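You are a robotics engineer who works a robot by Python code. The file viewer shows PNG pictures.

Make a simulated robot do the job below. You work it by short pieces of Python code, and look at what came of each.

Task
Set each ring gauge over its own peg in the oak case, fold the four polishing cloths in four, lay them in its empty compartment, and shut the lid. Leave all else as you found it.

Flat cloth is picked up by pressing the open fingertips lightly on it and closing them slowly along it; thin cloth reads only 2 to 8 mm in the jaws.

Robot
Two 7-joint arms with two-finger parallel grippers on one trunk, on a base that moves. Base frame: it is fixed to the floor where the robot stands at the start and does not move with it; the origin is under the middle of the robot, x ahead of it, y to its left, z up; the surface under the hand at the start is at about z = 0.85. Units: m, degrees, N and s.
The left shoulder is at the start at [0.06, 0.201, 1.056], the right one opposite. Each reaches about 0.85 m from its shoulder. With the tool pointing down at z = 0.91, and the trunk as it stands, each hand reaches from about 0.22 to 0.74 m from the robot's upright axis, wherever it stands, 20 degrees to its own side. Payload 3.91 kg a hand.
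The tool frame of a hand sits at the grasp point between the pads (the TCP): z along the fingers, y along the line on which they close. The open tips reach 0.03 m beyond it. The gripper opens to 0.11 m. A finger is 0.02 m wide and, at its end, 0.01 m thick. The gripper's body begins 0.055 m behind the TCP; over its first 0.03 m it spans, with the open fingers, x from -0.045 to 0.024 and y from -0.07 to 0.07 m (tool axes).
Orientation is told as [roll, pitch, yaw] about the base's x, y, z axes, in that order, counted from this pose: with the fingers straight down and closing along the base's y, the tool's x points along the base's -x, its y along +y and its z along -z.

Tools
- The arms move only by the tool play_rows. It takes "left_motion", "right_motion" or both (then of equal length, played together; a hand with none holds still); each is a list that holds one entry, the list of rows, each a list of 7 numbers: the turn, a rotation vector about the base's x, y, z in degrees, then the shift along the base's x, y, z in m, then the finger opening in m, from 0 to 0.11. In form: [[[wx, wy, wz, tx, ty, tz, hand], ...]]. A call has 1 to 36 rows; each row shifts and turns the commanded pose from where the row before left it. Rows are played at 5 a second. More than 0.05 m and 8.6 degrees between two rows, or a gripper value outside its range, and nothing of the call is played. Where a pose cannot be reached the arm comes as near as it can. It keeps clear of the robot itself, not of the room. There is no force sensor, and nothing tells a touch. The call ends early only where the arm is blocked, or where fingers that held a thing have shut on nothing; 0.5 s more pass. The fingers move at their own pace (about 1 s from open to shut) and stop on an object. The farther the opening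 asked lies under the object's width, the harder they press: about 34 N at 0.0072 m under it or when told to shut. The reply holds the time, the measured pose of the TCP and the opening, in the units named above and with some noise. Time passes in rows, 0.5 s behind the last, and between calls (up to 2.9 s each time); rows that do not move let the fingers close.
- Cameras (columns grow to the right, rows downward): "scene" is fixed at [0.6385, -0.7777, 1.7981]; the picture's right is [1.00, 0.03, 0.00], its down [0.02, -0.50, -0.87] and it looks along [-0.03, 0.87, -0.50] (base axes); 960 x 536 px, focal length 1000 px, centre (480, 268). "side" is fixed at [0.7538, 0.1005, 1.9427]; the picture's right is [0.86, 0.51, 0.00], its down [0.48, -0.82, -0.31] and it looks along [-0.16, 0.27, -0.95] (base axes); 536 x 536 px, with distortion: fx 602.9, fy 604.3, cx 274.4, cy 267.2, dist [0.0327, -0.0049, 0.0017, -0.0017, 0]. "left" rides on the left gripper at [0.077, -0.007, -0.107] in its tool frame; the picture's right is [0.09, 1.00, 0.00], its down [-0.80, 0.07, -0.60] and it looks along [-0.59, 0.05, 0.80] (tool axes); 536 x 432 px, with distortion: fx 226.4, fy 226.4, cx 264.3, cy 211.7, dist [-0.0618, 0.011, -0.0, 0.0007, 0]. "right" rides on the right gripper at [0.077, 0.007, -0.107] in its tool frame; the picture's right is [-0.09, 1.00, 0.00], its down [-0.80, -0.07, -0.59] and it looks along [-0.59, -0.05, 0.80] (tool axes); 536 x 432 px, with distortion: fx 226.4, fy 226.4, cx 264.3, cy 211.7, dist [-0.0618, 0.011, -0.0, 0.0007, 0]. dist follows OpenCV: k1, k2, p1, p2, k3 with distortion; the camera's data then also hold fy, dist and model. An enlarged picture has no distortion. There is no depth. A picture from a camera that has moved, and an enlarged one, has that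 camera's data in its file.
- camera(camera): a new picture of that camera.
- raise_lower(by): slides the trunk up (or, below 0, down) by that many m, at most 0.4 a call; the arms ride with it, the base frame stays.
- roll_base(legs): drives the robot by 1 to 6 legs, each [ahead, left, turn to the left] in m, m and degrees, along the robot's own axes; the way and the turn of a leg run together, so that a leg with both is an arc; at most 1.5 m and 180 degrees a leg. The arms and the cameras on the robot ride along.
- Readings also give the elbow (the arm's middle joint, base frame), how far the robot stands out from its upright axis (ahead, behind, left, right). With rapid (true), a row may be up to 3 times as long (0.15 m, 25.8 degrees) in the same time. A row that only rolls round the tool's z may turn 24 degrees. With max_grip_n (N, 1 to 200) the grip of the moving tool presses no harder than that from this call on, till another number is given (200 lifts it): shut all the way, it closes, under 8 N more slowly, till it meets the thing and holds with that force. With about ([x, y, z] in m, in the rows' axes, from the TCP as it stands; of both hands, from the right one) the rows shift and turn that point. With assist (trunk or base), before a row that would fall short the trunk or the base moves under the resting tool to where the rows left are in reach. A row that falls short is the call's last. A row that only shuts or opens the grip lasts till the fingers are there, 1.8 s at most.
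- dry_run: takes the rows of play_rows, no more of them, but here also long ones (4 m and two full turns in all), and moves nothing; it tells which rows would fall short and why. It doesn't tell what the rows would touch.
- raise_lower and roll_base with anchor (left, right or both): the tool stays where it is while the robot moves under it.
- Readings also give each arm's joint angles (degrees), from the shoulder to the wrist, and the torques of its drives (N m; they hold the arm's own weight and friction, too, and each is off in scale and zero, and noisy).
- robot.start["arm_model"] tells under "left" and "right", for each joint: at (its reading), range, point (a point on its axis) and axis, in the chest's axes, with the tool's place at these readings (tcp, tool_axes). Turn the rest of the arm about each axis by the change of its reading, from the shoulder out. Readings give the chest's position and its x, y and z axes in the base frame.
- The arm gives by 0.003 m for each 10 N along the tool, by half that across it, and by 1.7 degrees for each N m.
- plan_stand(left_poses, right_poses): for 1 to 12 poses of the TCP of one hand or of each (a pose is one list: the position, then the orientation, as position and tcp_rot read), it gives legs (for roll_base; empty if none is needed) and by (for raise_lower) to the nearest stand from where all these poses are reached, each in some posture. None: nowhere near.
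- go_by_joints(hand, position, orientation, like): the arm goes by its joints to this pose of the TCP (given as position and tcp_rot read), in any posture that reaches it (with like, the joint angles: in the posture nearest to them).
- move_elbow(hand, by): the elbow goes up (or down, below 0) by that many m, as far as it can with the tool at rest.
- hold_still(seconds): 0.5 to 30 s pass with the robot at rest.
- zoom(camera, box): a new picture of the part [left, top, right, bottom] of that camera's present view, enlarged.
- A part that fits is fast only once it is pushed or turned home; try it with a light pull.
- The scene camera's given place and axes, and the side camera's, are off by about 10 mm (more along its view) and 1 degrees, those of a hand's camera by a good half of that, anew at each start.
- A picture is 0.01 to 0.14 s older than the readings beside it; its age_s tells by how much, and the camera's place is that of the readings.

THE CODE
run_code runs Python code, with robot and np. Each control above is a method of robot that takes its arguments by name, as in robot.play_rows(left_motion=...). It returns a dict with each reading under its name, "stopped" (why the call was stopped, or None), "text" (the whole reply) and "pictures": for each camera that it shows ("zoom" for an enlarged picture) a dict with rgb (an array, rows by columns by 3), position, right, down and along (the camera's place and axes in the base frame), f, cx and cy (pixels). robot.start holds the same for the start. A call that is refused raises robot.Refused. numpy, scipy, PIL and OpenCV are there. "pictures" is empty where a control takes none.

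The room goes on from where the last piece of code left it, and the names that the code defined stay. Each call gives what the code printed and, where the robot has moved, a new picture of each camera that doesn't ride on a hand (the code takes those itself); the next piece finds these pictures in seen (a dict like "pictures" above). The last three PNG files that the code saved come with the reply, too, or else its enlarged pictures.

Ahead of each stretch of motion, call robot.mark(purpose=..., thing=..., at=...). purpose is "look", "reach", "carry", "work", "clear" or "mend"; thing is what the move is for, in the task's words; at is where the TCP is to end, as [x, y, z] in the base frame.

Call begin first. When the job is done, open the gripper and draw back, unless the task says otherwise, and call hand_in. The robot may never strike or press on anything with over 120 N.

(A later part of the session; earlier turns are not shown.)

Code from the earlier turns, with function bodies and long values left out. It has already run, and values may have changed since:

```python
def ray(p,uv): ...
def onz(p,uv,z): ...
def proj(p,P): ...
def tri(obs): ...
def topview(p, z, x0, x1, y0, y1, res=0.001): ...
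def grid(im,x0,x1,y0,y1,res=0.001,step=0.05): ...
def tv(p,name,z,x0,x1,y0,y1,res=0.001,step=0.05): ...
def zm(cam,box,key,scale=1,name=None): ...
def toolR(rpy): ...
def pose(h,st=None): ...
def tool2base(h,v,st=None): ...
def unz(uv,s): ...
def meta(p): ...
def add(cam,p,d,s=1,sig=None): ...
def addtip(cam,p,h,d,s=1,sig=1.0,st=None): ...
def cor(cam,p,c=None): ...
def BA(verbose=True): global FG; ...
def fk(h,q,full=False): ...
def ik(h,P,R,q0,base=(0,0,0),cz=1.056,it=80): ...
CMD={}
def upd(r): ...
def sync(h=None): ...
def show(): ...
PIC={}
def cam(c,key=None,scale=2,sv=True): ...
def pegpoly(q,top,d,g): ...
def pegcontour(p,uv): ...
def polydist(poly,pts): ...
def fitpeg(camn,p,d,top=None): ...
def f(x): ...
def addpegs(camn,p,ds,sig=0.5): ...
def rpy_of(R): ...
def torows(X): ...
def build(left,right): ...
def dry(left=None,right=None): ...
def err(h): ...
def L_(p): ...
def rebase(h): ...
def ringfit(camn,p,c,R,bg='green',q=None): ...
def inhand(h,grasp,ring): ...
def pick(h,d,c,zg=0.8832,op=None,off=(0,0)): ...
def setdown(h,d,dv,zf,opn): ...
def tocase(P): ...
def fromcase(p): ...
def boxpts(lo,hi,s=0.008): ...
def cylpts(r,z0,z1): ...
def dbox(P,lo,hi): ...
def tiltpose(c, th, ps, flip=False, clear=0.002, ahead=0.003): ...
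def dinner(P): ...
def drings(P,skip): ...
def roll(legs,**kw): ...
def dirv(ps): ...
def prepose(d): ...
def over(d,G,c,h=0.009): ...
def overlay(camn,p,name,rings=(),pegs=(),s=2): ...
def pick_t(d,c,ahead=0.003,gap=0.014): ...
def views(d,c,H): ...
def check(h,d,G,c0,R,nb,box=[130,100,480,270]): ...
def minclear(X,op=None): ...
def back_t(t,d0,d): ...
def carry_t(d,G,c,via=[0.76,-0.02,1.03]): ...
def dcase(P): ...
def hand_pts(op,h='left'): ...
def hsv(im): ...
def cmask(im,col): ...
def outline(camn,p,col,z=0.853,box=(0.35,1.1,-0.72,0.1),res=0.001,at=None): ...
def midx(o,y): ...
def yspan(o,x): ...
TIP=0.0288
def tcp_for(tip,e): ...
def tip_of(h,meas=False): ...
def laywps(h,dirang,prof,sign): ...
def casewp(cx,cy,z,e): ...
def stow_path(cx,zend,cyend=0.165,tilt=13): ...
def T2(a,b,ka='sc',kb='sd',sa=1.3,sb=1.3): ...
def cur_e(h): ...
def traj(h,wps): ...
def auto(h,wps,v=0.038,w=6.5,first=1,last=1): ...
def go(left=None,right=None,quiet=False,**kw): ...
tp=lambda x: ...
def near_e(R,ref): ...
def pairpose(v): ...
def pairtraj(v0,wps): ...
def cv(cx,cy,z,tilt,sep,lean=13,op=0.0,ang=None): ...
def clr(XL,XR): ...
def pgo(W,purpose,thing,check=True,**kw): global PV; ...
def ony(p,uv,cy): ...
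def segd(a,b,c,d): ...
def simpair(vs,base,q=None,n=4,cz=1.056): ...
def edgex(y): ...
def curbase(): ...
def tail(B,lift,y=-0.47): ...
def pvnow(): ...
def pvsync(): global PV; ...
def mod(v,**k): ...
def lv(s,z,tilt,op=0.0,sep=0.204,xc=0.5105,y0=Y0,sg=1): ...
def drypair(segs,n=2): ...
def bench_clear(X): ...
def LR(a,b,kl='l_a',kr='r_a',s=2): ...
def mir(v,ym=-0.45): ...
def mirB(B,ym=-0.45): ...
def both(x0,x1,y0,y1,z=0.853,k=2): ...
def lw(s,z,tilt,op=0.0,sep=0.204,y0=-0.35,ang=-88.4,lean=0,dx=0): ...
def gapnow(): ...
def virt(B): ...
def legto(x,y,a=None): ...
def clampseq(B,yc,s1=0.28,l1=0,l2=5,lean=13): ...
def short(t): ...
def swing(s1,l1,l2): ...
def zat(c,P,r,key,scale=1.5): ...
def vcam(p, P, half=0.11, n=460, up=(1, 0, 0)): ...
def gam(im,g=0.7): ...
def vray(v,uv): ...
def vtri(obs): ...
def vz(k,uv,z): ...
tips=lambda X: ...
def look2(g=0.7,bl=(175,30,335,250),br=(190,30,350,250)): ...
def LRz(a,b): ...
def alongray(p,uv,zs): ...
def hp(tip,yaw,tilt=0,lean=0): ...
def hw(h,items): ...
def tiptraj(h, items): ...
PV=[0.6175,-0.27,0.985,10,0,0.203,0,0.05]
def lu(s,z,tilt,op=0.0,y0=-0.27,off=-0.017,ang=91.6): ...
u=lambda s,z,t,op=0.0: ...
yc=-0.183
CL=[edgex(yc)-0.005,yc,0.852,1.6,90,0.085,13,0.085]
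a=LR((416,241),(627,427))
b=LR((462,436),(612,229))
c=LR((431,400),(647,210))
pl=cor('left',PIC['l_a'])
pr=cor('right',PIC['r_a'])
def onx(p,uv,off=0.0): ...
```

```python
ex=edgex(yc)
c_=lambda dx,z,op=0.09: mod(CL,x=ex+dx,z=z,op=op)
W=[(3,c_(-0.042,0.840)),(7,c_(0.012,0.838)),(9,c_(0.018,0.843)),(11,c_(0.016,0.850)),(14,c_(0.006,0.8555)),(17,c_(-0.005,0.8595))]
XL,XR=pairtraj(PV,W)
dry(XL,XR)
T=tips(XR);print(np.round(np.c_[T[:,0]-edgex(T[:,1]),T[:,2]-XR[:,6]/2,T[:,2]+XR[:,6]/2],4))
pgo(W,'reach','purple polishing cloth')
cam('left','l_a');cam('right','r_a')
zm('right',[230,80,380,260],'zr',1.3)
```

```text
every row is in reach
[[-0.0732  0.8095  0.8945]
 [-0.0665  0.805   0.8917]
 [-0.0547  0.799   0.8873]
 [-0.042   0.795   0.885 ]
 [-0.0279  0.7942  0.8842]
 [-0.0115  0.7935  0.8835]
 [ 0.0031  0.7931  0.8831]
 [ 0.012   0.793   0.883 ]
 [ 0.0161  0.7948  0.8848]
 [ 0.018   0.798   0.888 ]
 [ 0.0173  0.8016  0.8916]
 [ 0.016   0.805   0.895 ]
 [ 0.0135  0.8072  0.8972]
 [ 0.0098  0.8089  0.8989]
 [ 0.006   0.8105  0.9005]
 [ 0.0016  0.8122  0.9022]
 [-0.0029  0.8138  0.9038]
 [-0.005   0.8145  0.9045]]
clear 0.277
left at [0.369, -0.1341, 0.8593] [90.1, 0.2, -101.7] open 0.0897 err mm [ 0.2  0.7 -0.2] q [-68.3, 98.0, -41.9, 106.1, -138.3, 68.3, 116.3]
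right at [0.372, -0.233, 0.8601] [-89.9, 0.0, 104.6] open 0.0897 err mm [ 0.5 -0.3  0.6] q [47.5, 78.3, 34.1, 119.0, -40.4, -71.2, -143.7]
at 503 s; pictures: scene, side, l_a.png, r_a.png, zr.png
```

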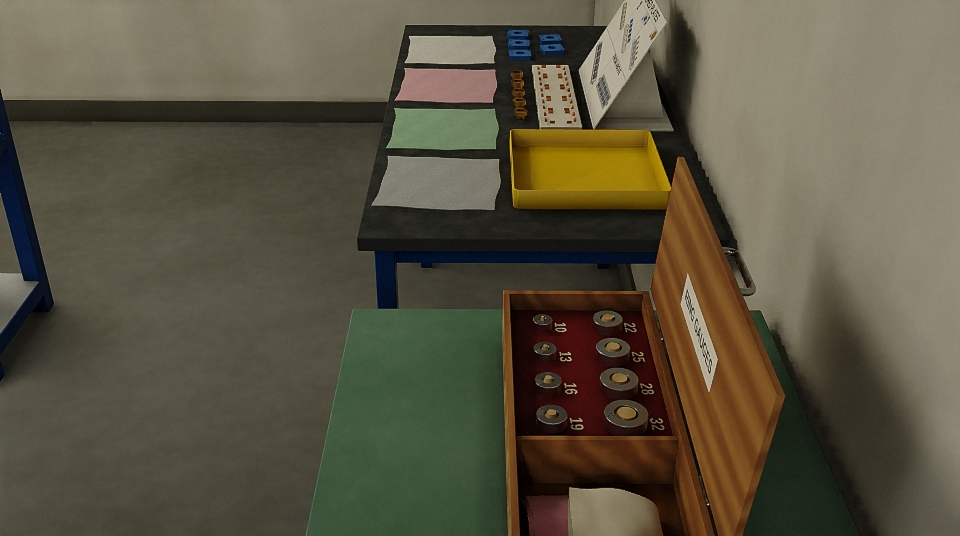

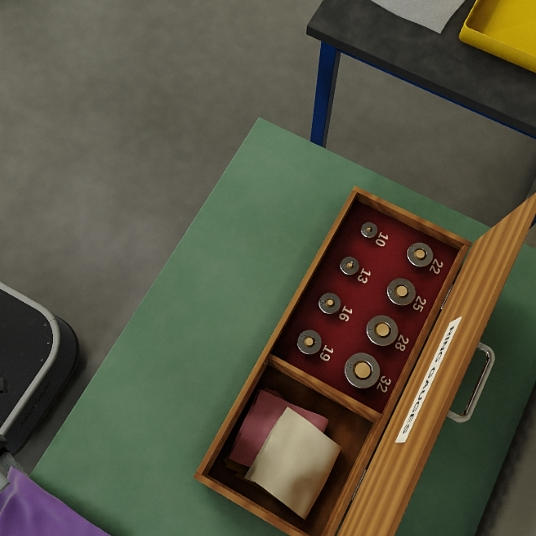

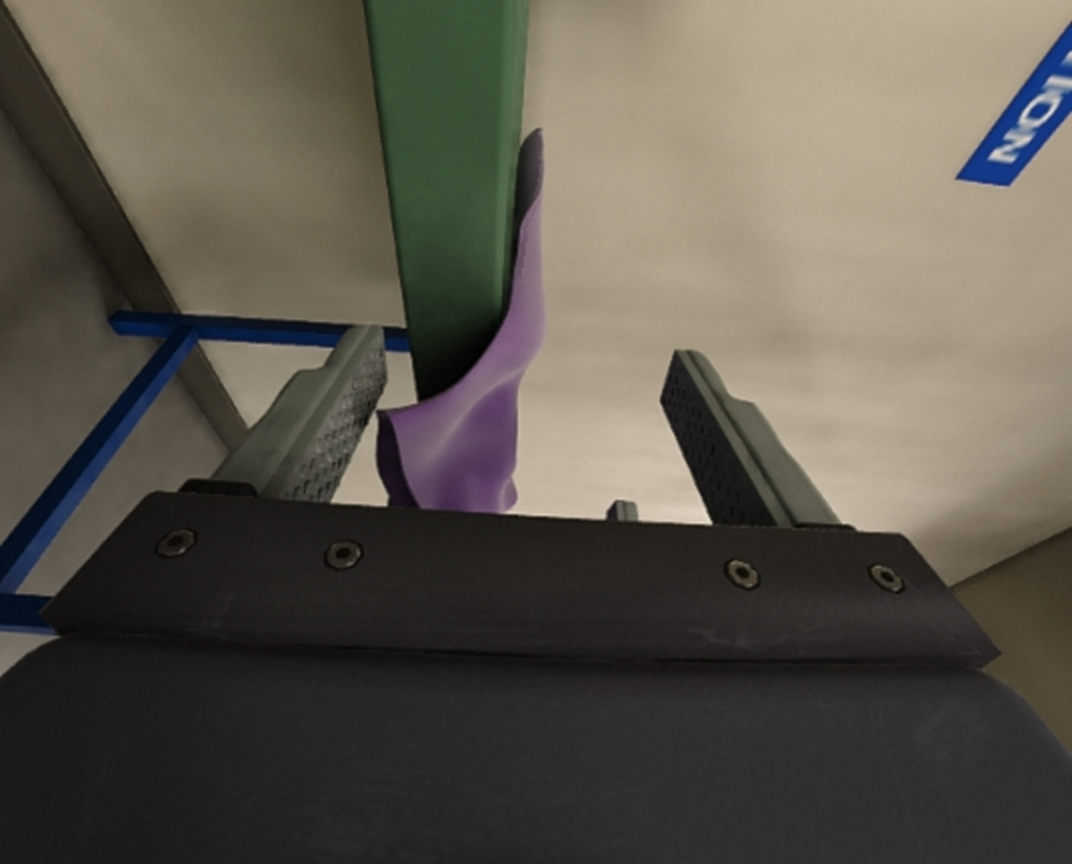

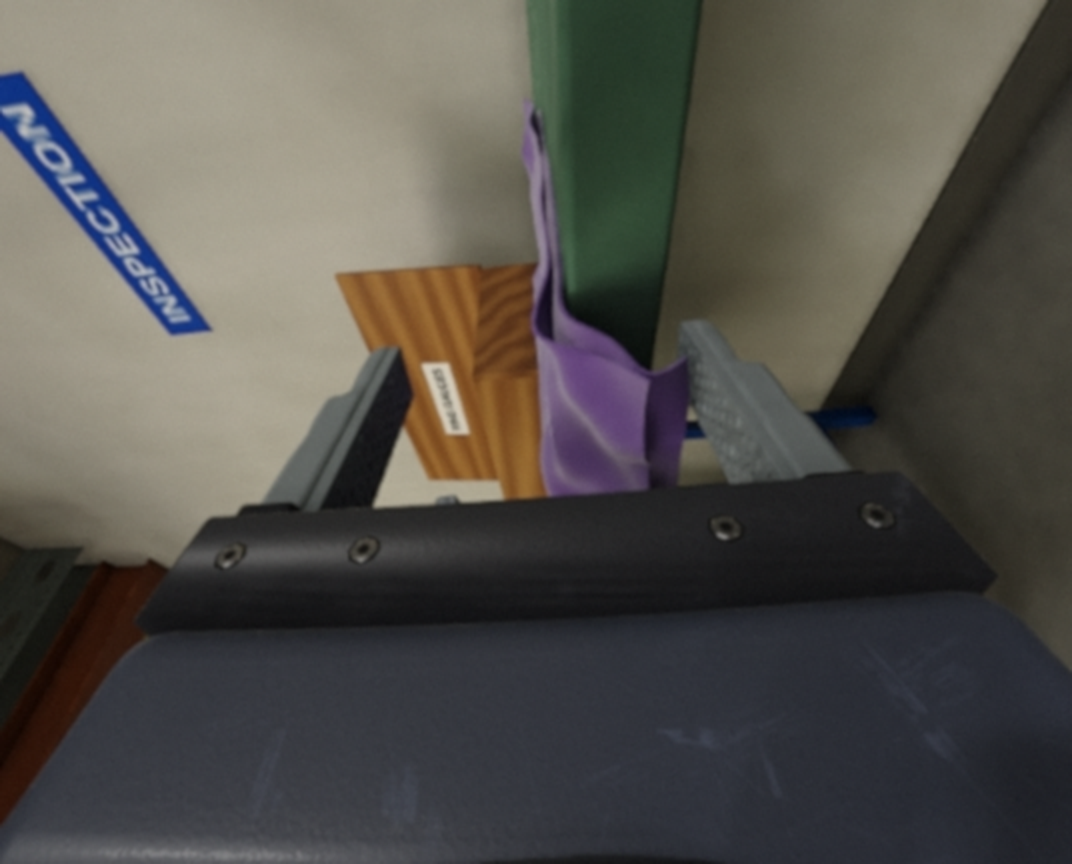

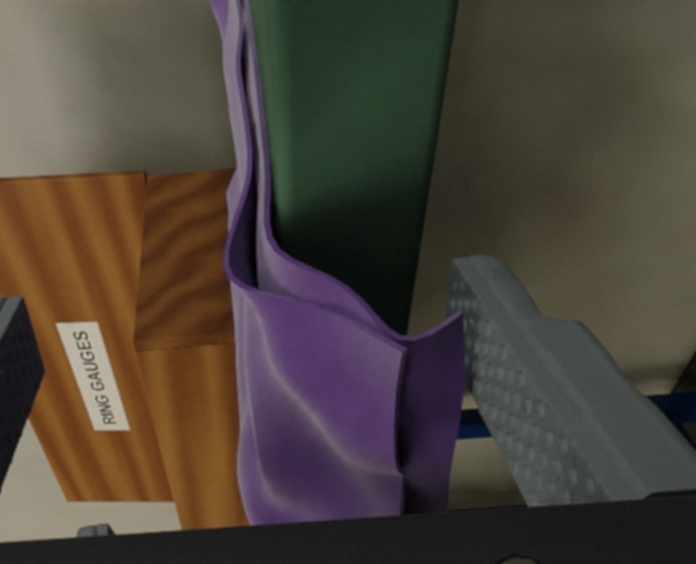

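```python
pr=cor('right',PIC['r_a'])
def ony(p,uv,y):
    o=np.array(p['position']);d=np.array(ray(p,uv)).reshape(-1);return o+d*(y-o[1])/d[1]
for n,uv in [('low corner',(686,358)),('bulge',(655,373)),('top corner',(649,378)),('low at edge',(570,318))]:
    p=ony(pr,unz(uv,2),-0.243);print(n,np.round(p,4),round(p[0]-edgex(p[1]),4))
W=[(4,c_(-0.019,0.860))]
pgo(W,'reach','purple polishing cloth')
cam('left','l_a');cam('right','r_a')
zm('right',[230,80,380,260],'zr',1.3)
```

```text
low corner [ 0.3788 -0.243   0.8213] -0.0261
bulge [ 0.3741 -0.243   0.8306] -0.0308
top corner [ 0.3725 -0.243   0.8325] -0.0325
low at edge [ 0.4001 -0.243   0.851 ] -0.0048
clear 0.296
left at [0.3549, -0.1342, 0.8602] [90.2, 0.2, -101.7] open 0.0897 err mm [0.1 0.6 0.2] q [-70.2, 98.4, -40.9, 108.1, -136.7, 69.2, 117.0]
right at [0.3579, -0.233, 0.8602] [-89.9, 0.0, 104.6] open 0.0897 err mm [ 0.4 -0.3  0.2] q [48.3, 78.7, 33.1, 121.2, -41.5, -73.1, -144.6]
at 504 s; pictures: scene, side, l_a.png, r_a.png, zr.png
```

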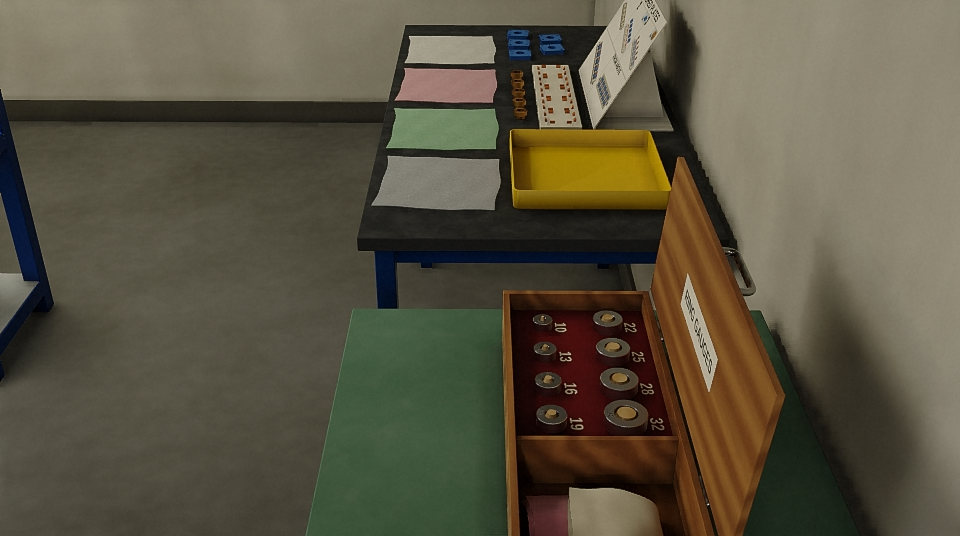

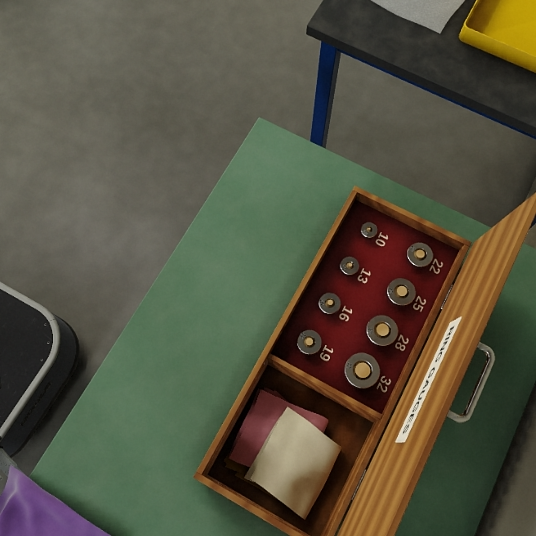

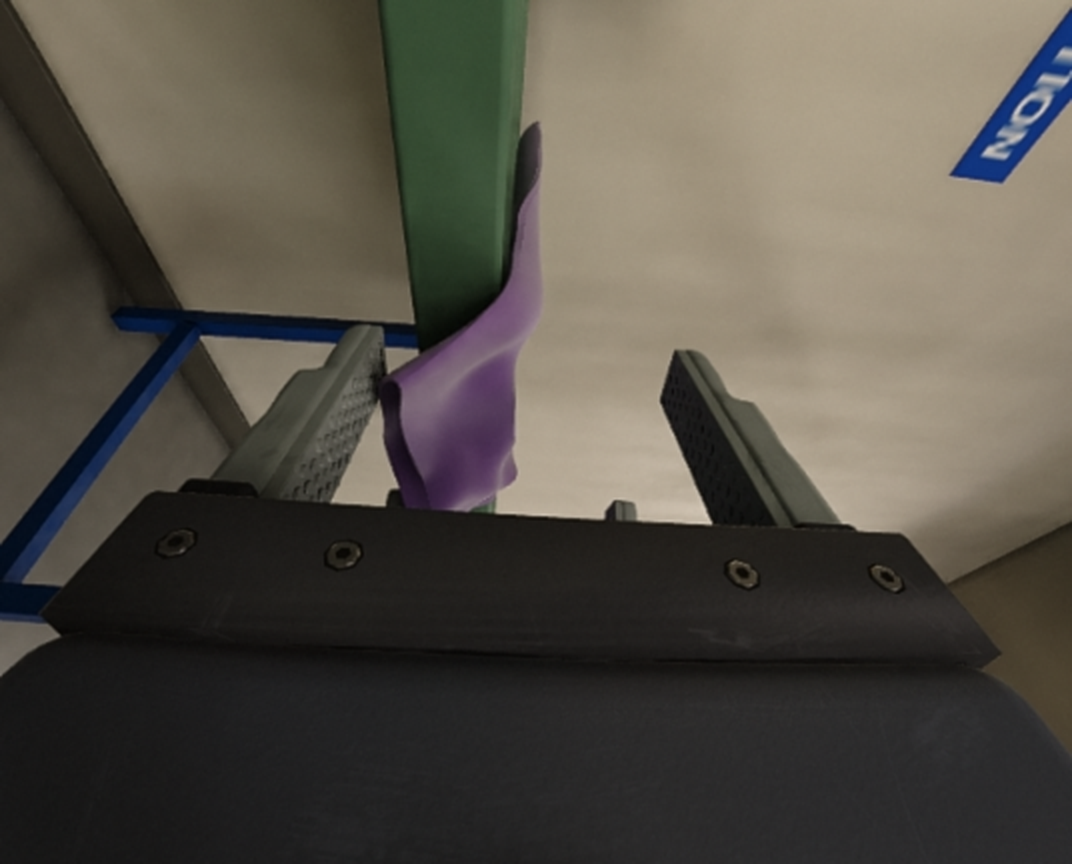

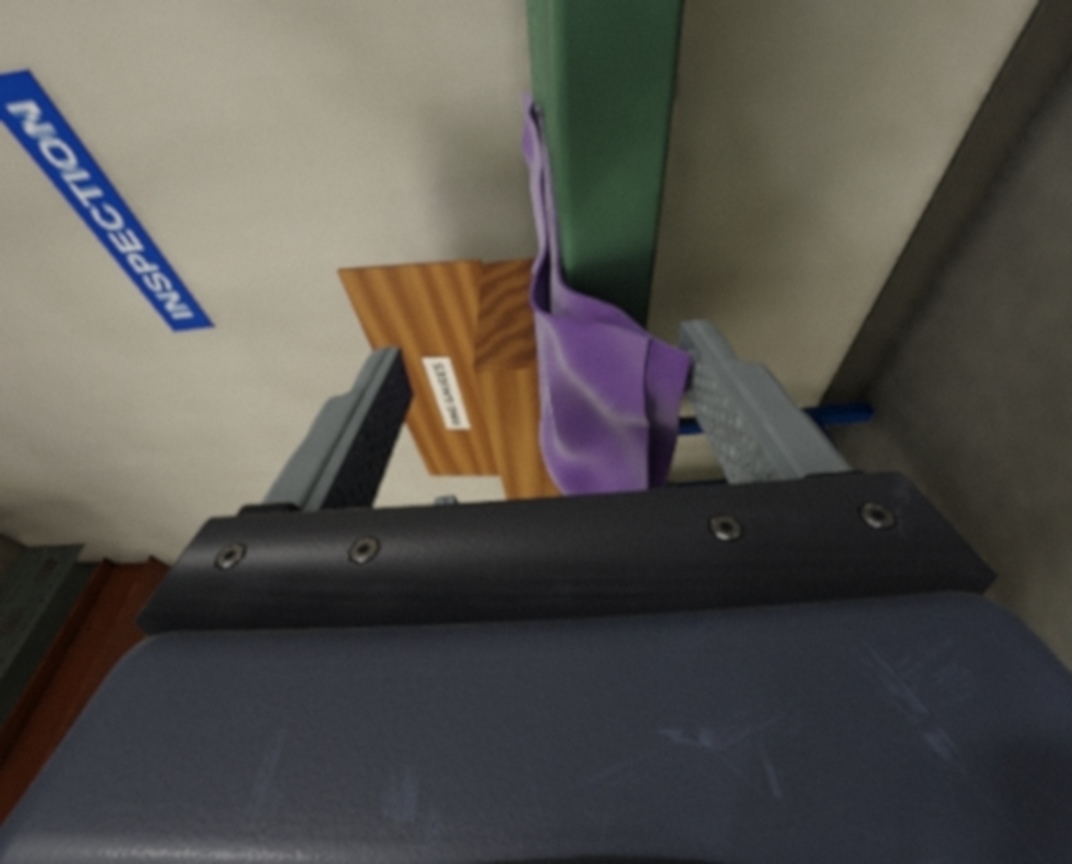

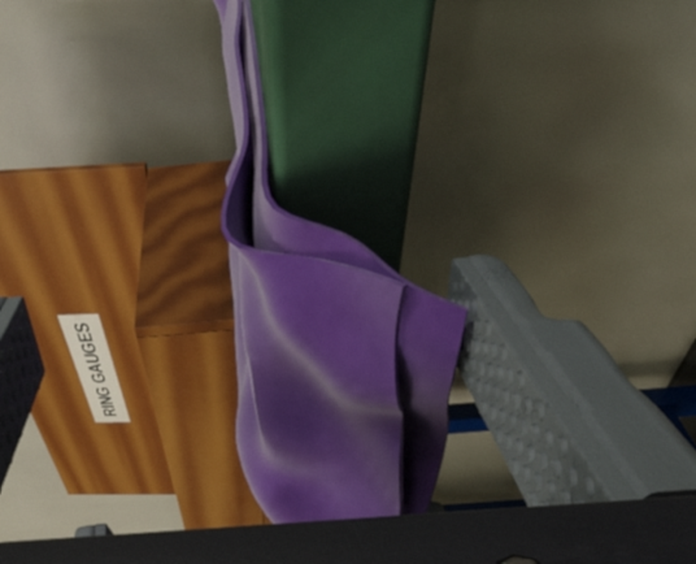

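```python
W=[(2,c_(-0.019,0.860,0.068)),(4,c_(-0.019,0.860,0.045)),(6,c_(-0.018,0.858,0.022)),(8,c_(-0.015,0.856,0.008)),(9,c_(-0.015,0.856,0.0)),(12,c_(-0.015,0.856,0.0))]
pgo(W,'reach','purple polishing cloth')
cam('left','l_a');cam('right','r_a')
zm('right',[210,90,340,260],'zr',1.3)
```

```text
clear 0.304
left at [0.3592, -0.1345, 0.8554] [90.2, 0.1, -101.6] open 0.0027 err mm [ 0.4  0.3 -0.6] q [-69.5, 98.7, -41.0, 107.0, -136.9, 69.1, 116.7]
right at [0.3623, -0.2328, 0.8561] [-89.9, -0.1, 104.6] open 0.0027 err mm [ 0.8 -0.1  0.1] q [48.3, 79.1, 33.4, 120.2, -41.6, -72.4, -144.5]
at 509 s; pictures: scene, side, l_a.png, r_a.png, zr.png
```

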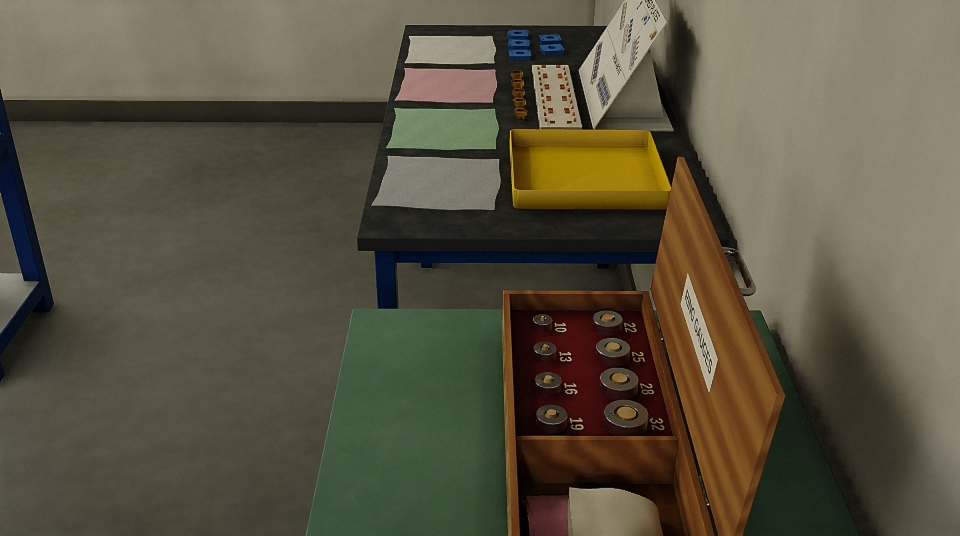

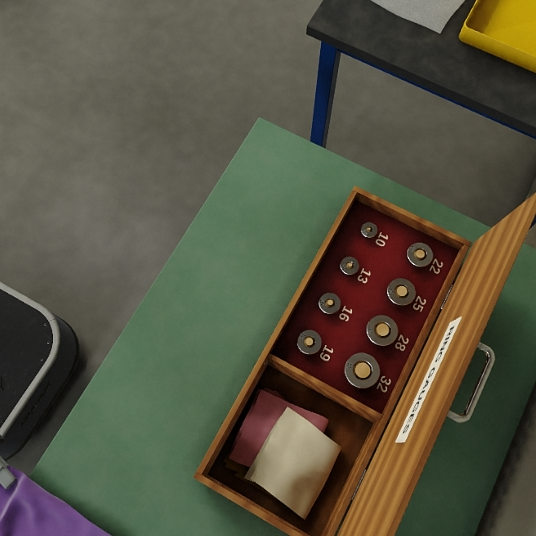

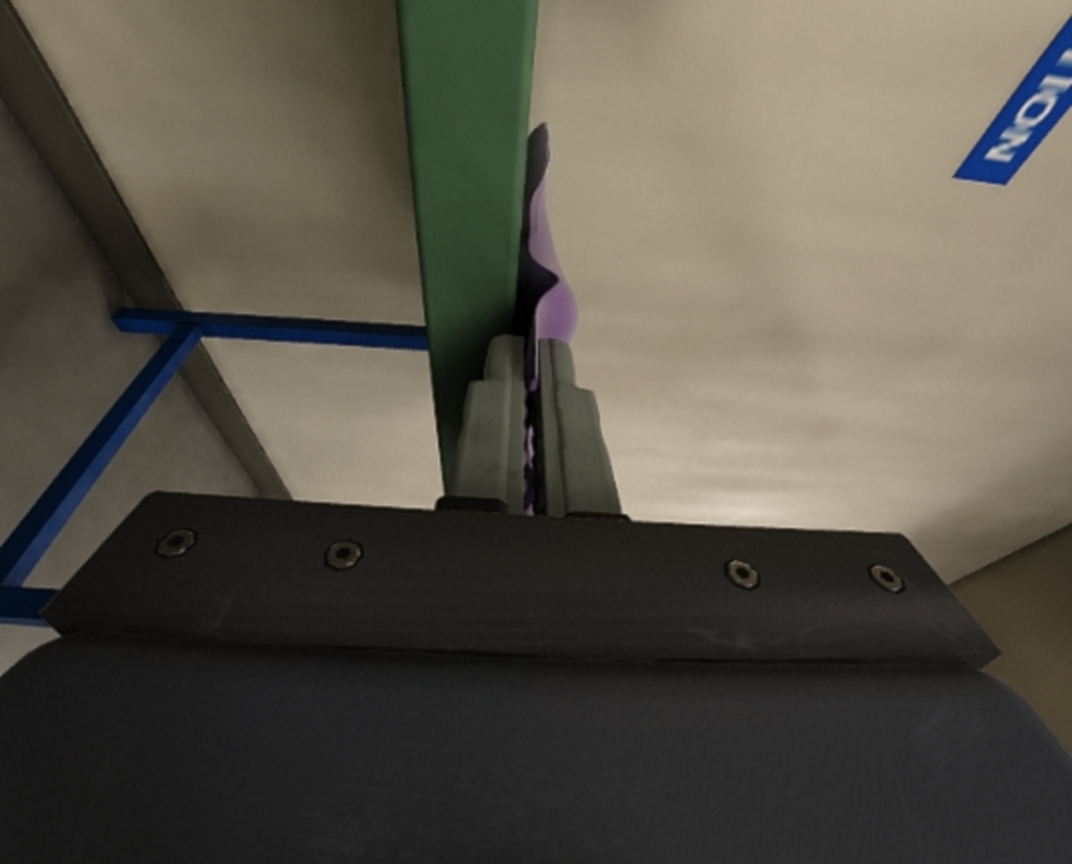

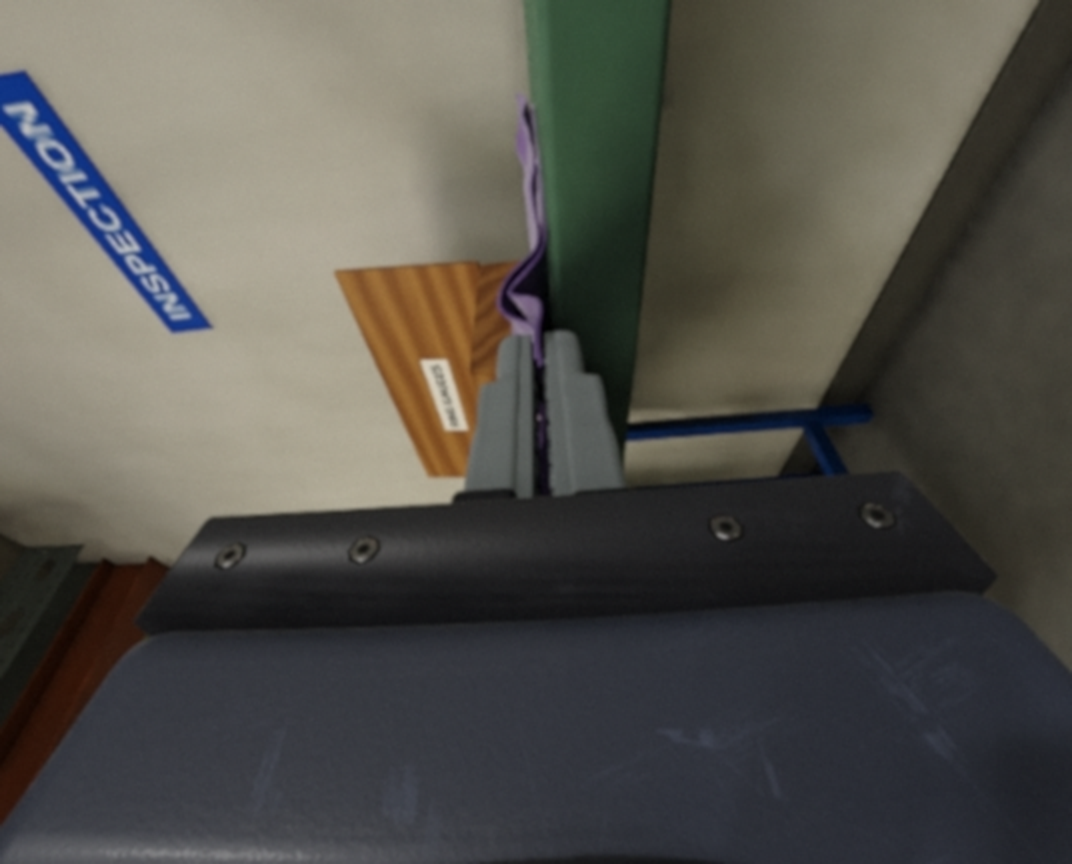

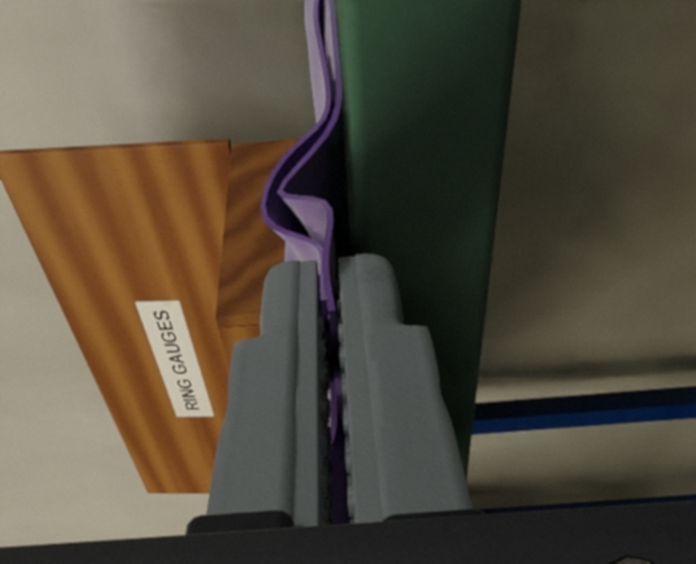

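```python
zm('right',[240,135,305,215],'zr',1.5);zm('left',[235,130,305,215],'zl',1.5)
# where points on the outer side of the pads appear
for h,k in(('left','l_a'),('right','r_a')):
    p=cor(h,PIC[k]);P,R=CMD[h][0],CMD[h][1]
    for d in (0,0.005,0.01,0.02,0.03):
        print(h,d,[np.round(proj(p,P+R@[xx,0,TIP-d])*2) for xx in (0.01,0.02)])
```

```text
left 0 [array([536., 345.]), array([539., 315.])]
left 0.005 [array([536., 352.]), array([539., 322.])]
left 0.01 [array([536., 360.]), array([540., 329.])]
left 0.02 [array([537., 377.]), array([541., 345.])]
left 0.03 [array([538., 397.]), array([542., 363.])]
right 0 [array([542., 336.]), array([539., 307.])]
right 0.005 [array([542., 343.]), array([539., 313.])]
right 0.01 [array([542., 351.]), array([540., 320.])]
right 0.02 [array([543., 367.]), array([541., 335.])]
right 0.03 [array([544., 386.]), array([541., 352.])]
at 509 s; pictures: zr.png, zl.png
```

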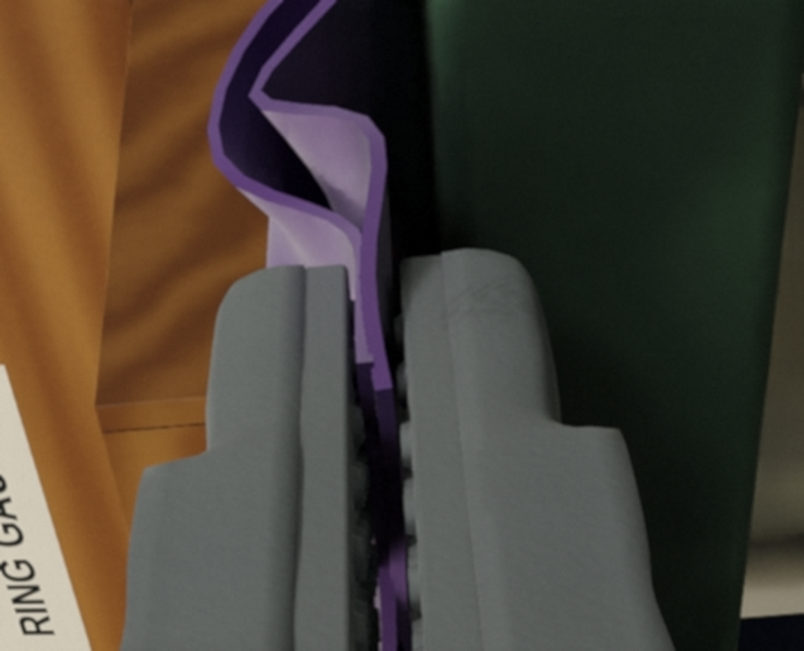

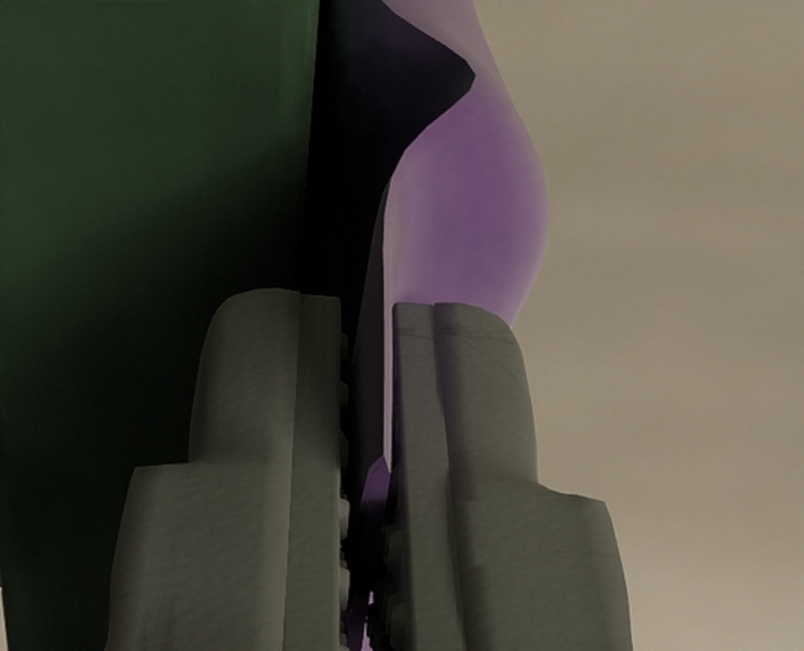

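```python
x0,cy=0.047,0.118
tg=cv(x0,cy,1.2,15,0.08);bx,by,ba=curbase();sp=0.081
W=[(3,[ex-0.012,yc,0.889,1.6,82,0.084,13,0]),(7,[ex+0.033,yc,0.958,1.6,60,0.083,13,0]),(12,[ex+0.05,yc,1.07,1.6,32,0.082,13,0]),(17,[bx+0.58,yc+0.09,1.185,1.6,19,sp,13,0]),(23,[bx+tg[0]-0.158,by+tg[1]+0.003,1.21,1.6,15,sp,13,0])]
XL,XR=pairtraj(PV,W)
dry(XL,XR)
```

```text
every row is in reach
at 509 s; pictures: scene, side
```

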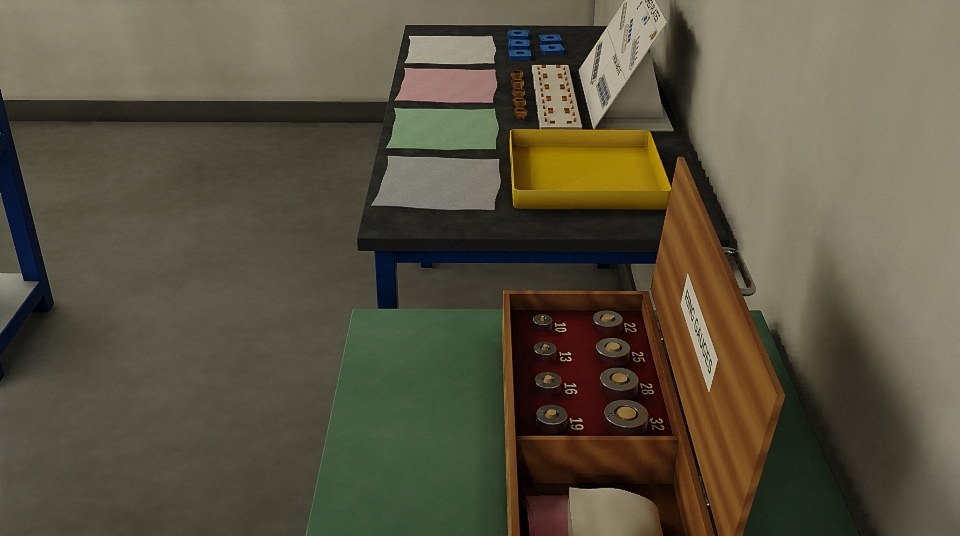

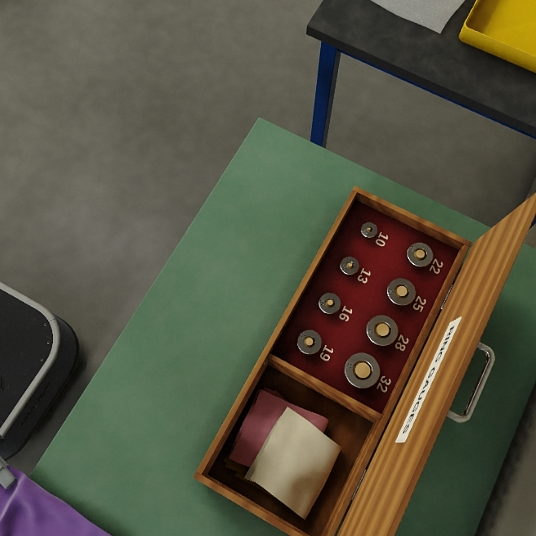

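```python
pgo(W,'carry','purple polishing cloth')
cam('left','l_a');cam('right','r_a');print(gapnow())
```

```text
clear 0.259
left at [0.3692, 0.1013, 1.2363] [15.4, -12.4, -91.9] open 0.0027 err mm [-0.1  0.3 -0.8] q [-51.5, 35.7, -75.2, 60.3, -148.1, -90.1, 75.8]
right at [0.3722, 0.0073, 1.2375] [-15.5, -12.7, 95.0] open 0.0027 err mm [0.3 0.2 0.4] q [-59.3, 54.3, -65.1, 39.6, 37.8, 92.0, -73.2]
0.1775821124432413
at 516 s; pictures: scene, side, l_a.png, r_a.png
```

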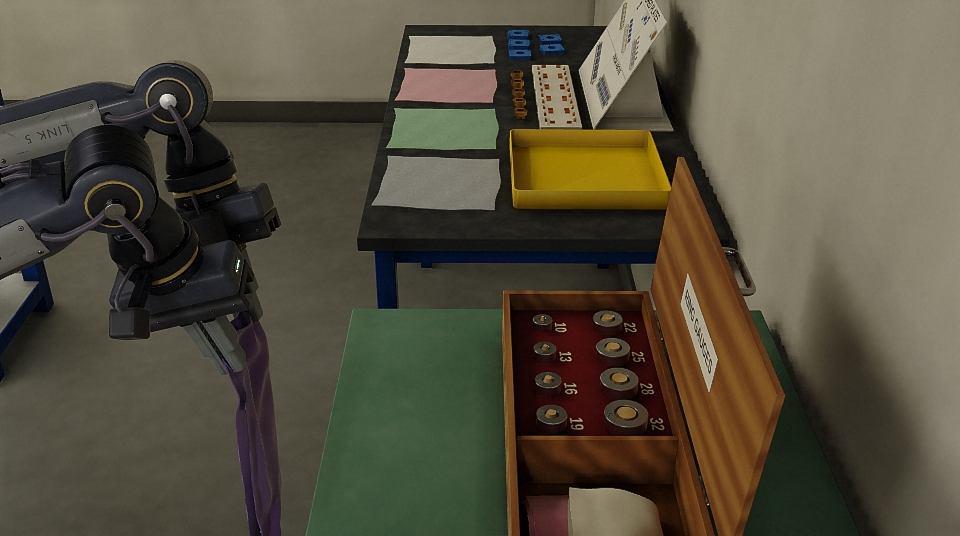

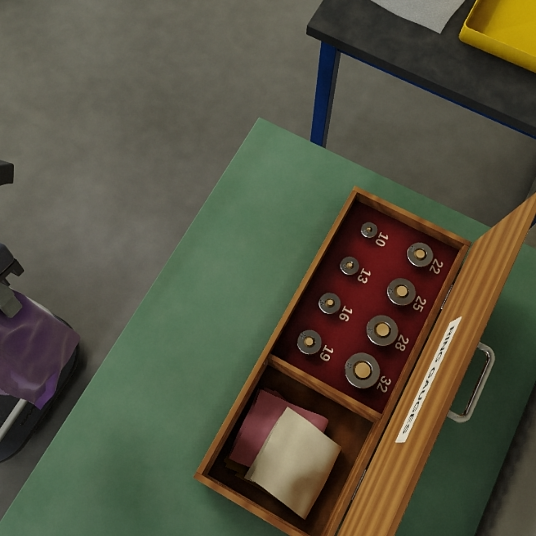

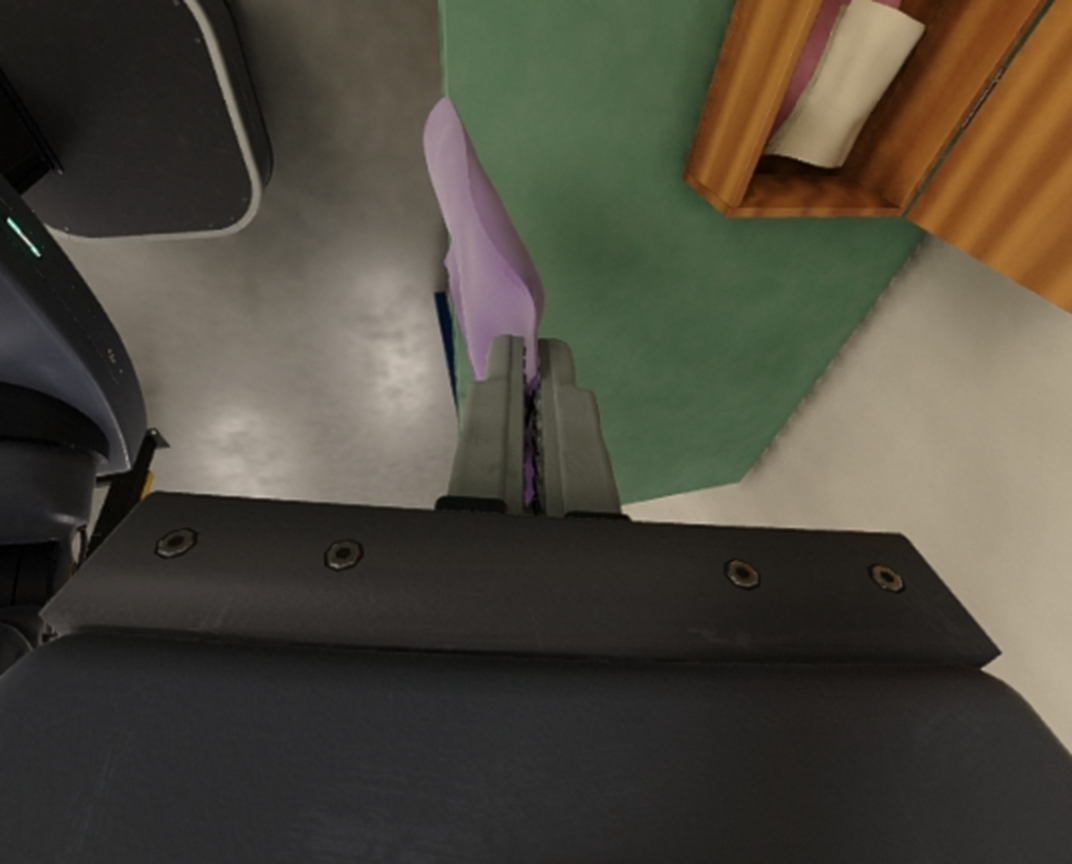

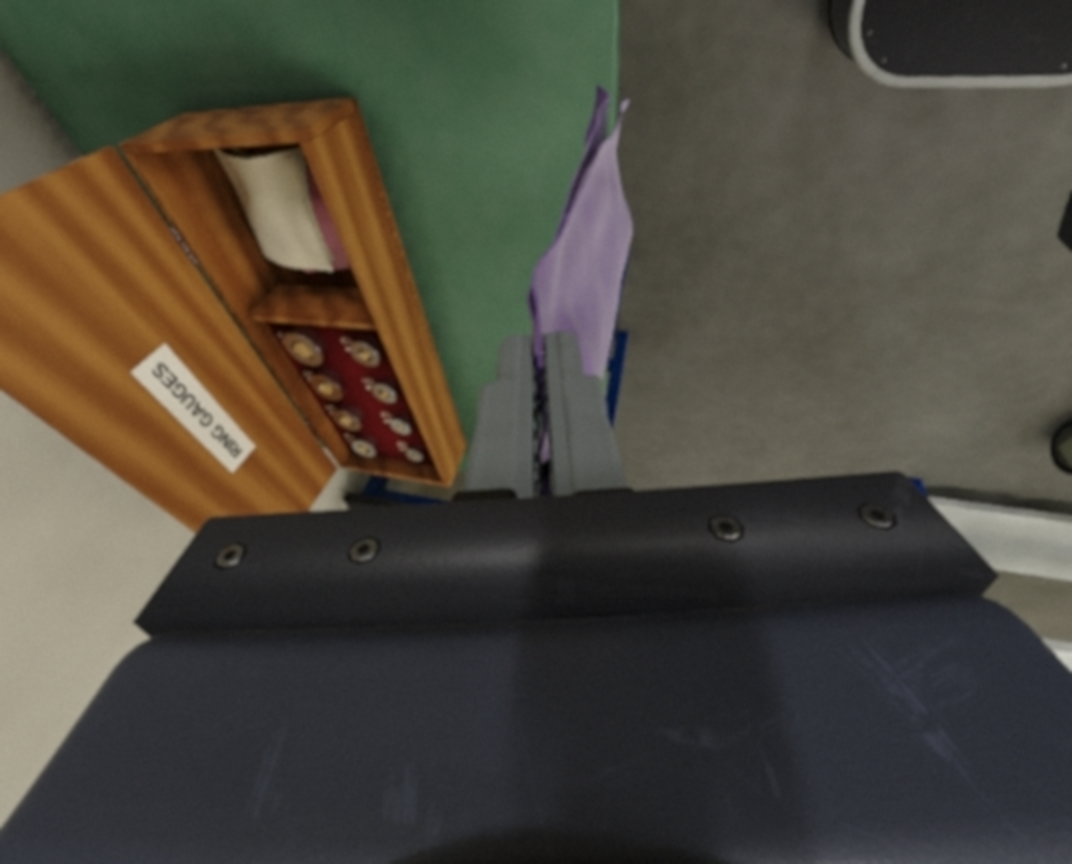

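```python
zm('side',[170,330,400,536],'sd',1.3)
for n,l,r in [('cream far-left',(924,27),(277,263)),('cream far-right',(840,167),(217,150)),('cream near-right',(762,152),(300,148))]:
    print(n,np.round(tocase(LR(l,r)),3))
robot.mark(purpose='carry',thing='purple polishing cloth',at=[tg[0],tg[1]+0.047,1.237])
roll([legto(0.156,-0.003)]);pvsync();print(np.round(tocase(PV[:3]),4))
cam('left','l_a');cam('right','r_a')
```

```text
[0.8023 0.1859 0.9061] [[-2.3, -0.3], [-1.3, 0.6]]
cream far-left [0.156 0.157 0.906]
[0.8258 0.0593 0.8831] [[-0.4, -0.1], [-0.3, 0.1]]
cream far-right [0.176 0.029 0.883]
[0.7264 0.0638 0.8686] [[0.1, 0.0], [0.1, -0.0]]
cream near-right [0.077 0.037 0.869]
left [0.6823, 0.1929, 1.2367] [15.4, -12.4, -91.9] 0.0027 q [-51.4, 35.8, -75.1, 60.1, -148.1, -90.2, 75.8] tq [-4.61, -8.48, -1.77, -5.65, 0.33, 0.2, -0.01]
right [0.6855, 0.098, 1.2375] [-15.3, -12.6, 95.0] 0.0027 q [-59.0, 54.4, -65.1, 39.3, 37.8, 92.3, -73.1] tq [-4.78, -15.02, -1.85, -5.8, 0.16, -0.28, 0.0]
base [0.1541, -0.0021, 1.6] chest [0.1549, -0.0004, 1.0567] t 518.8 stopped None
PV [ 0.691  0.146  1.21   1.953 15.     0.082 13.     0.   ]
[0.044  0.1196 1.21  ]
at 520 s; pictures: scene, side, sd.png, l_a.png, r_a.png
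```

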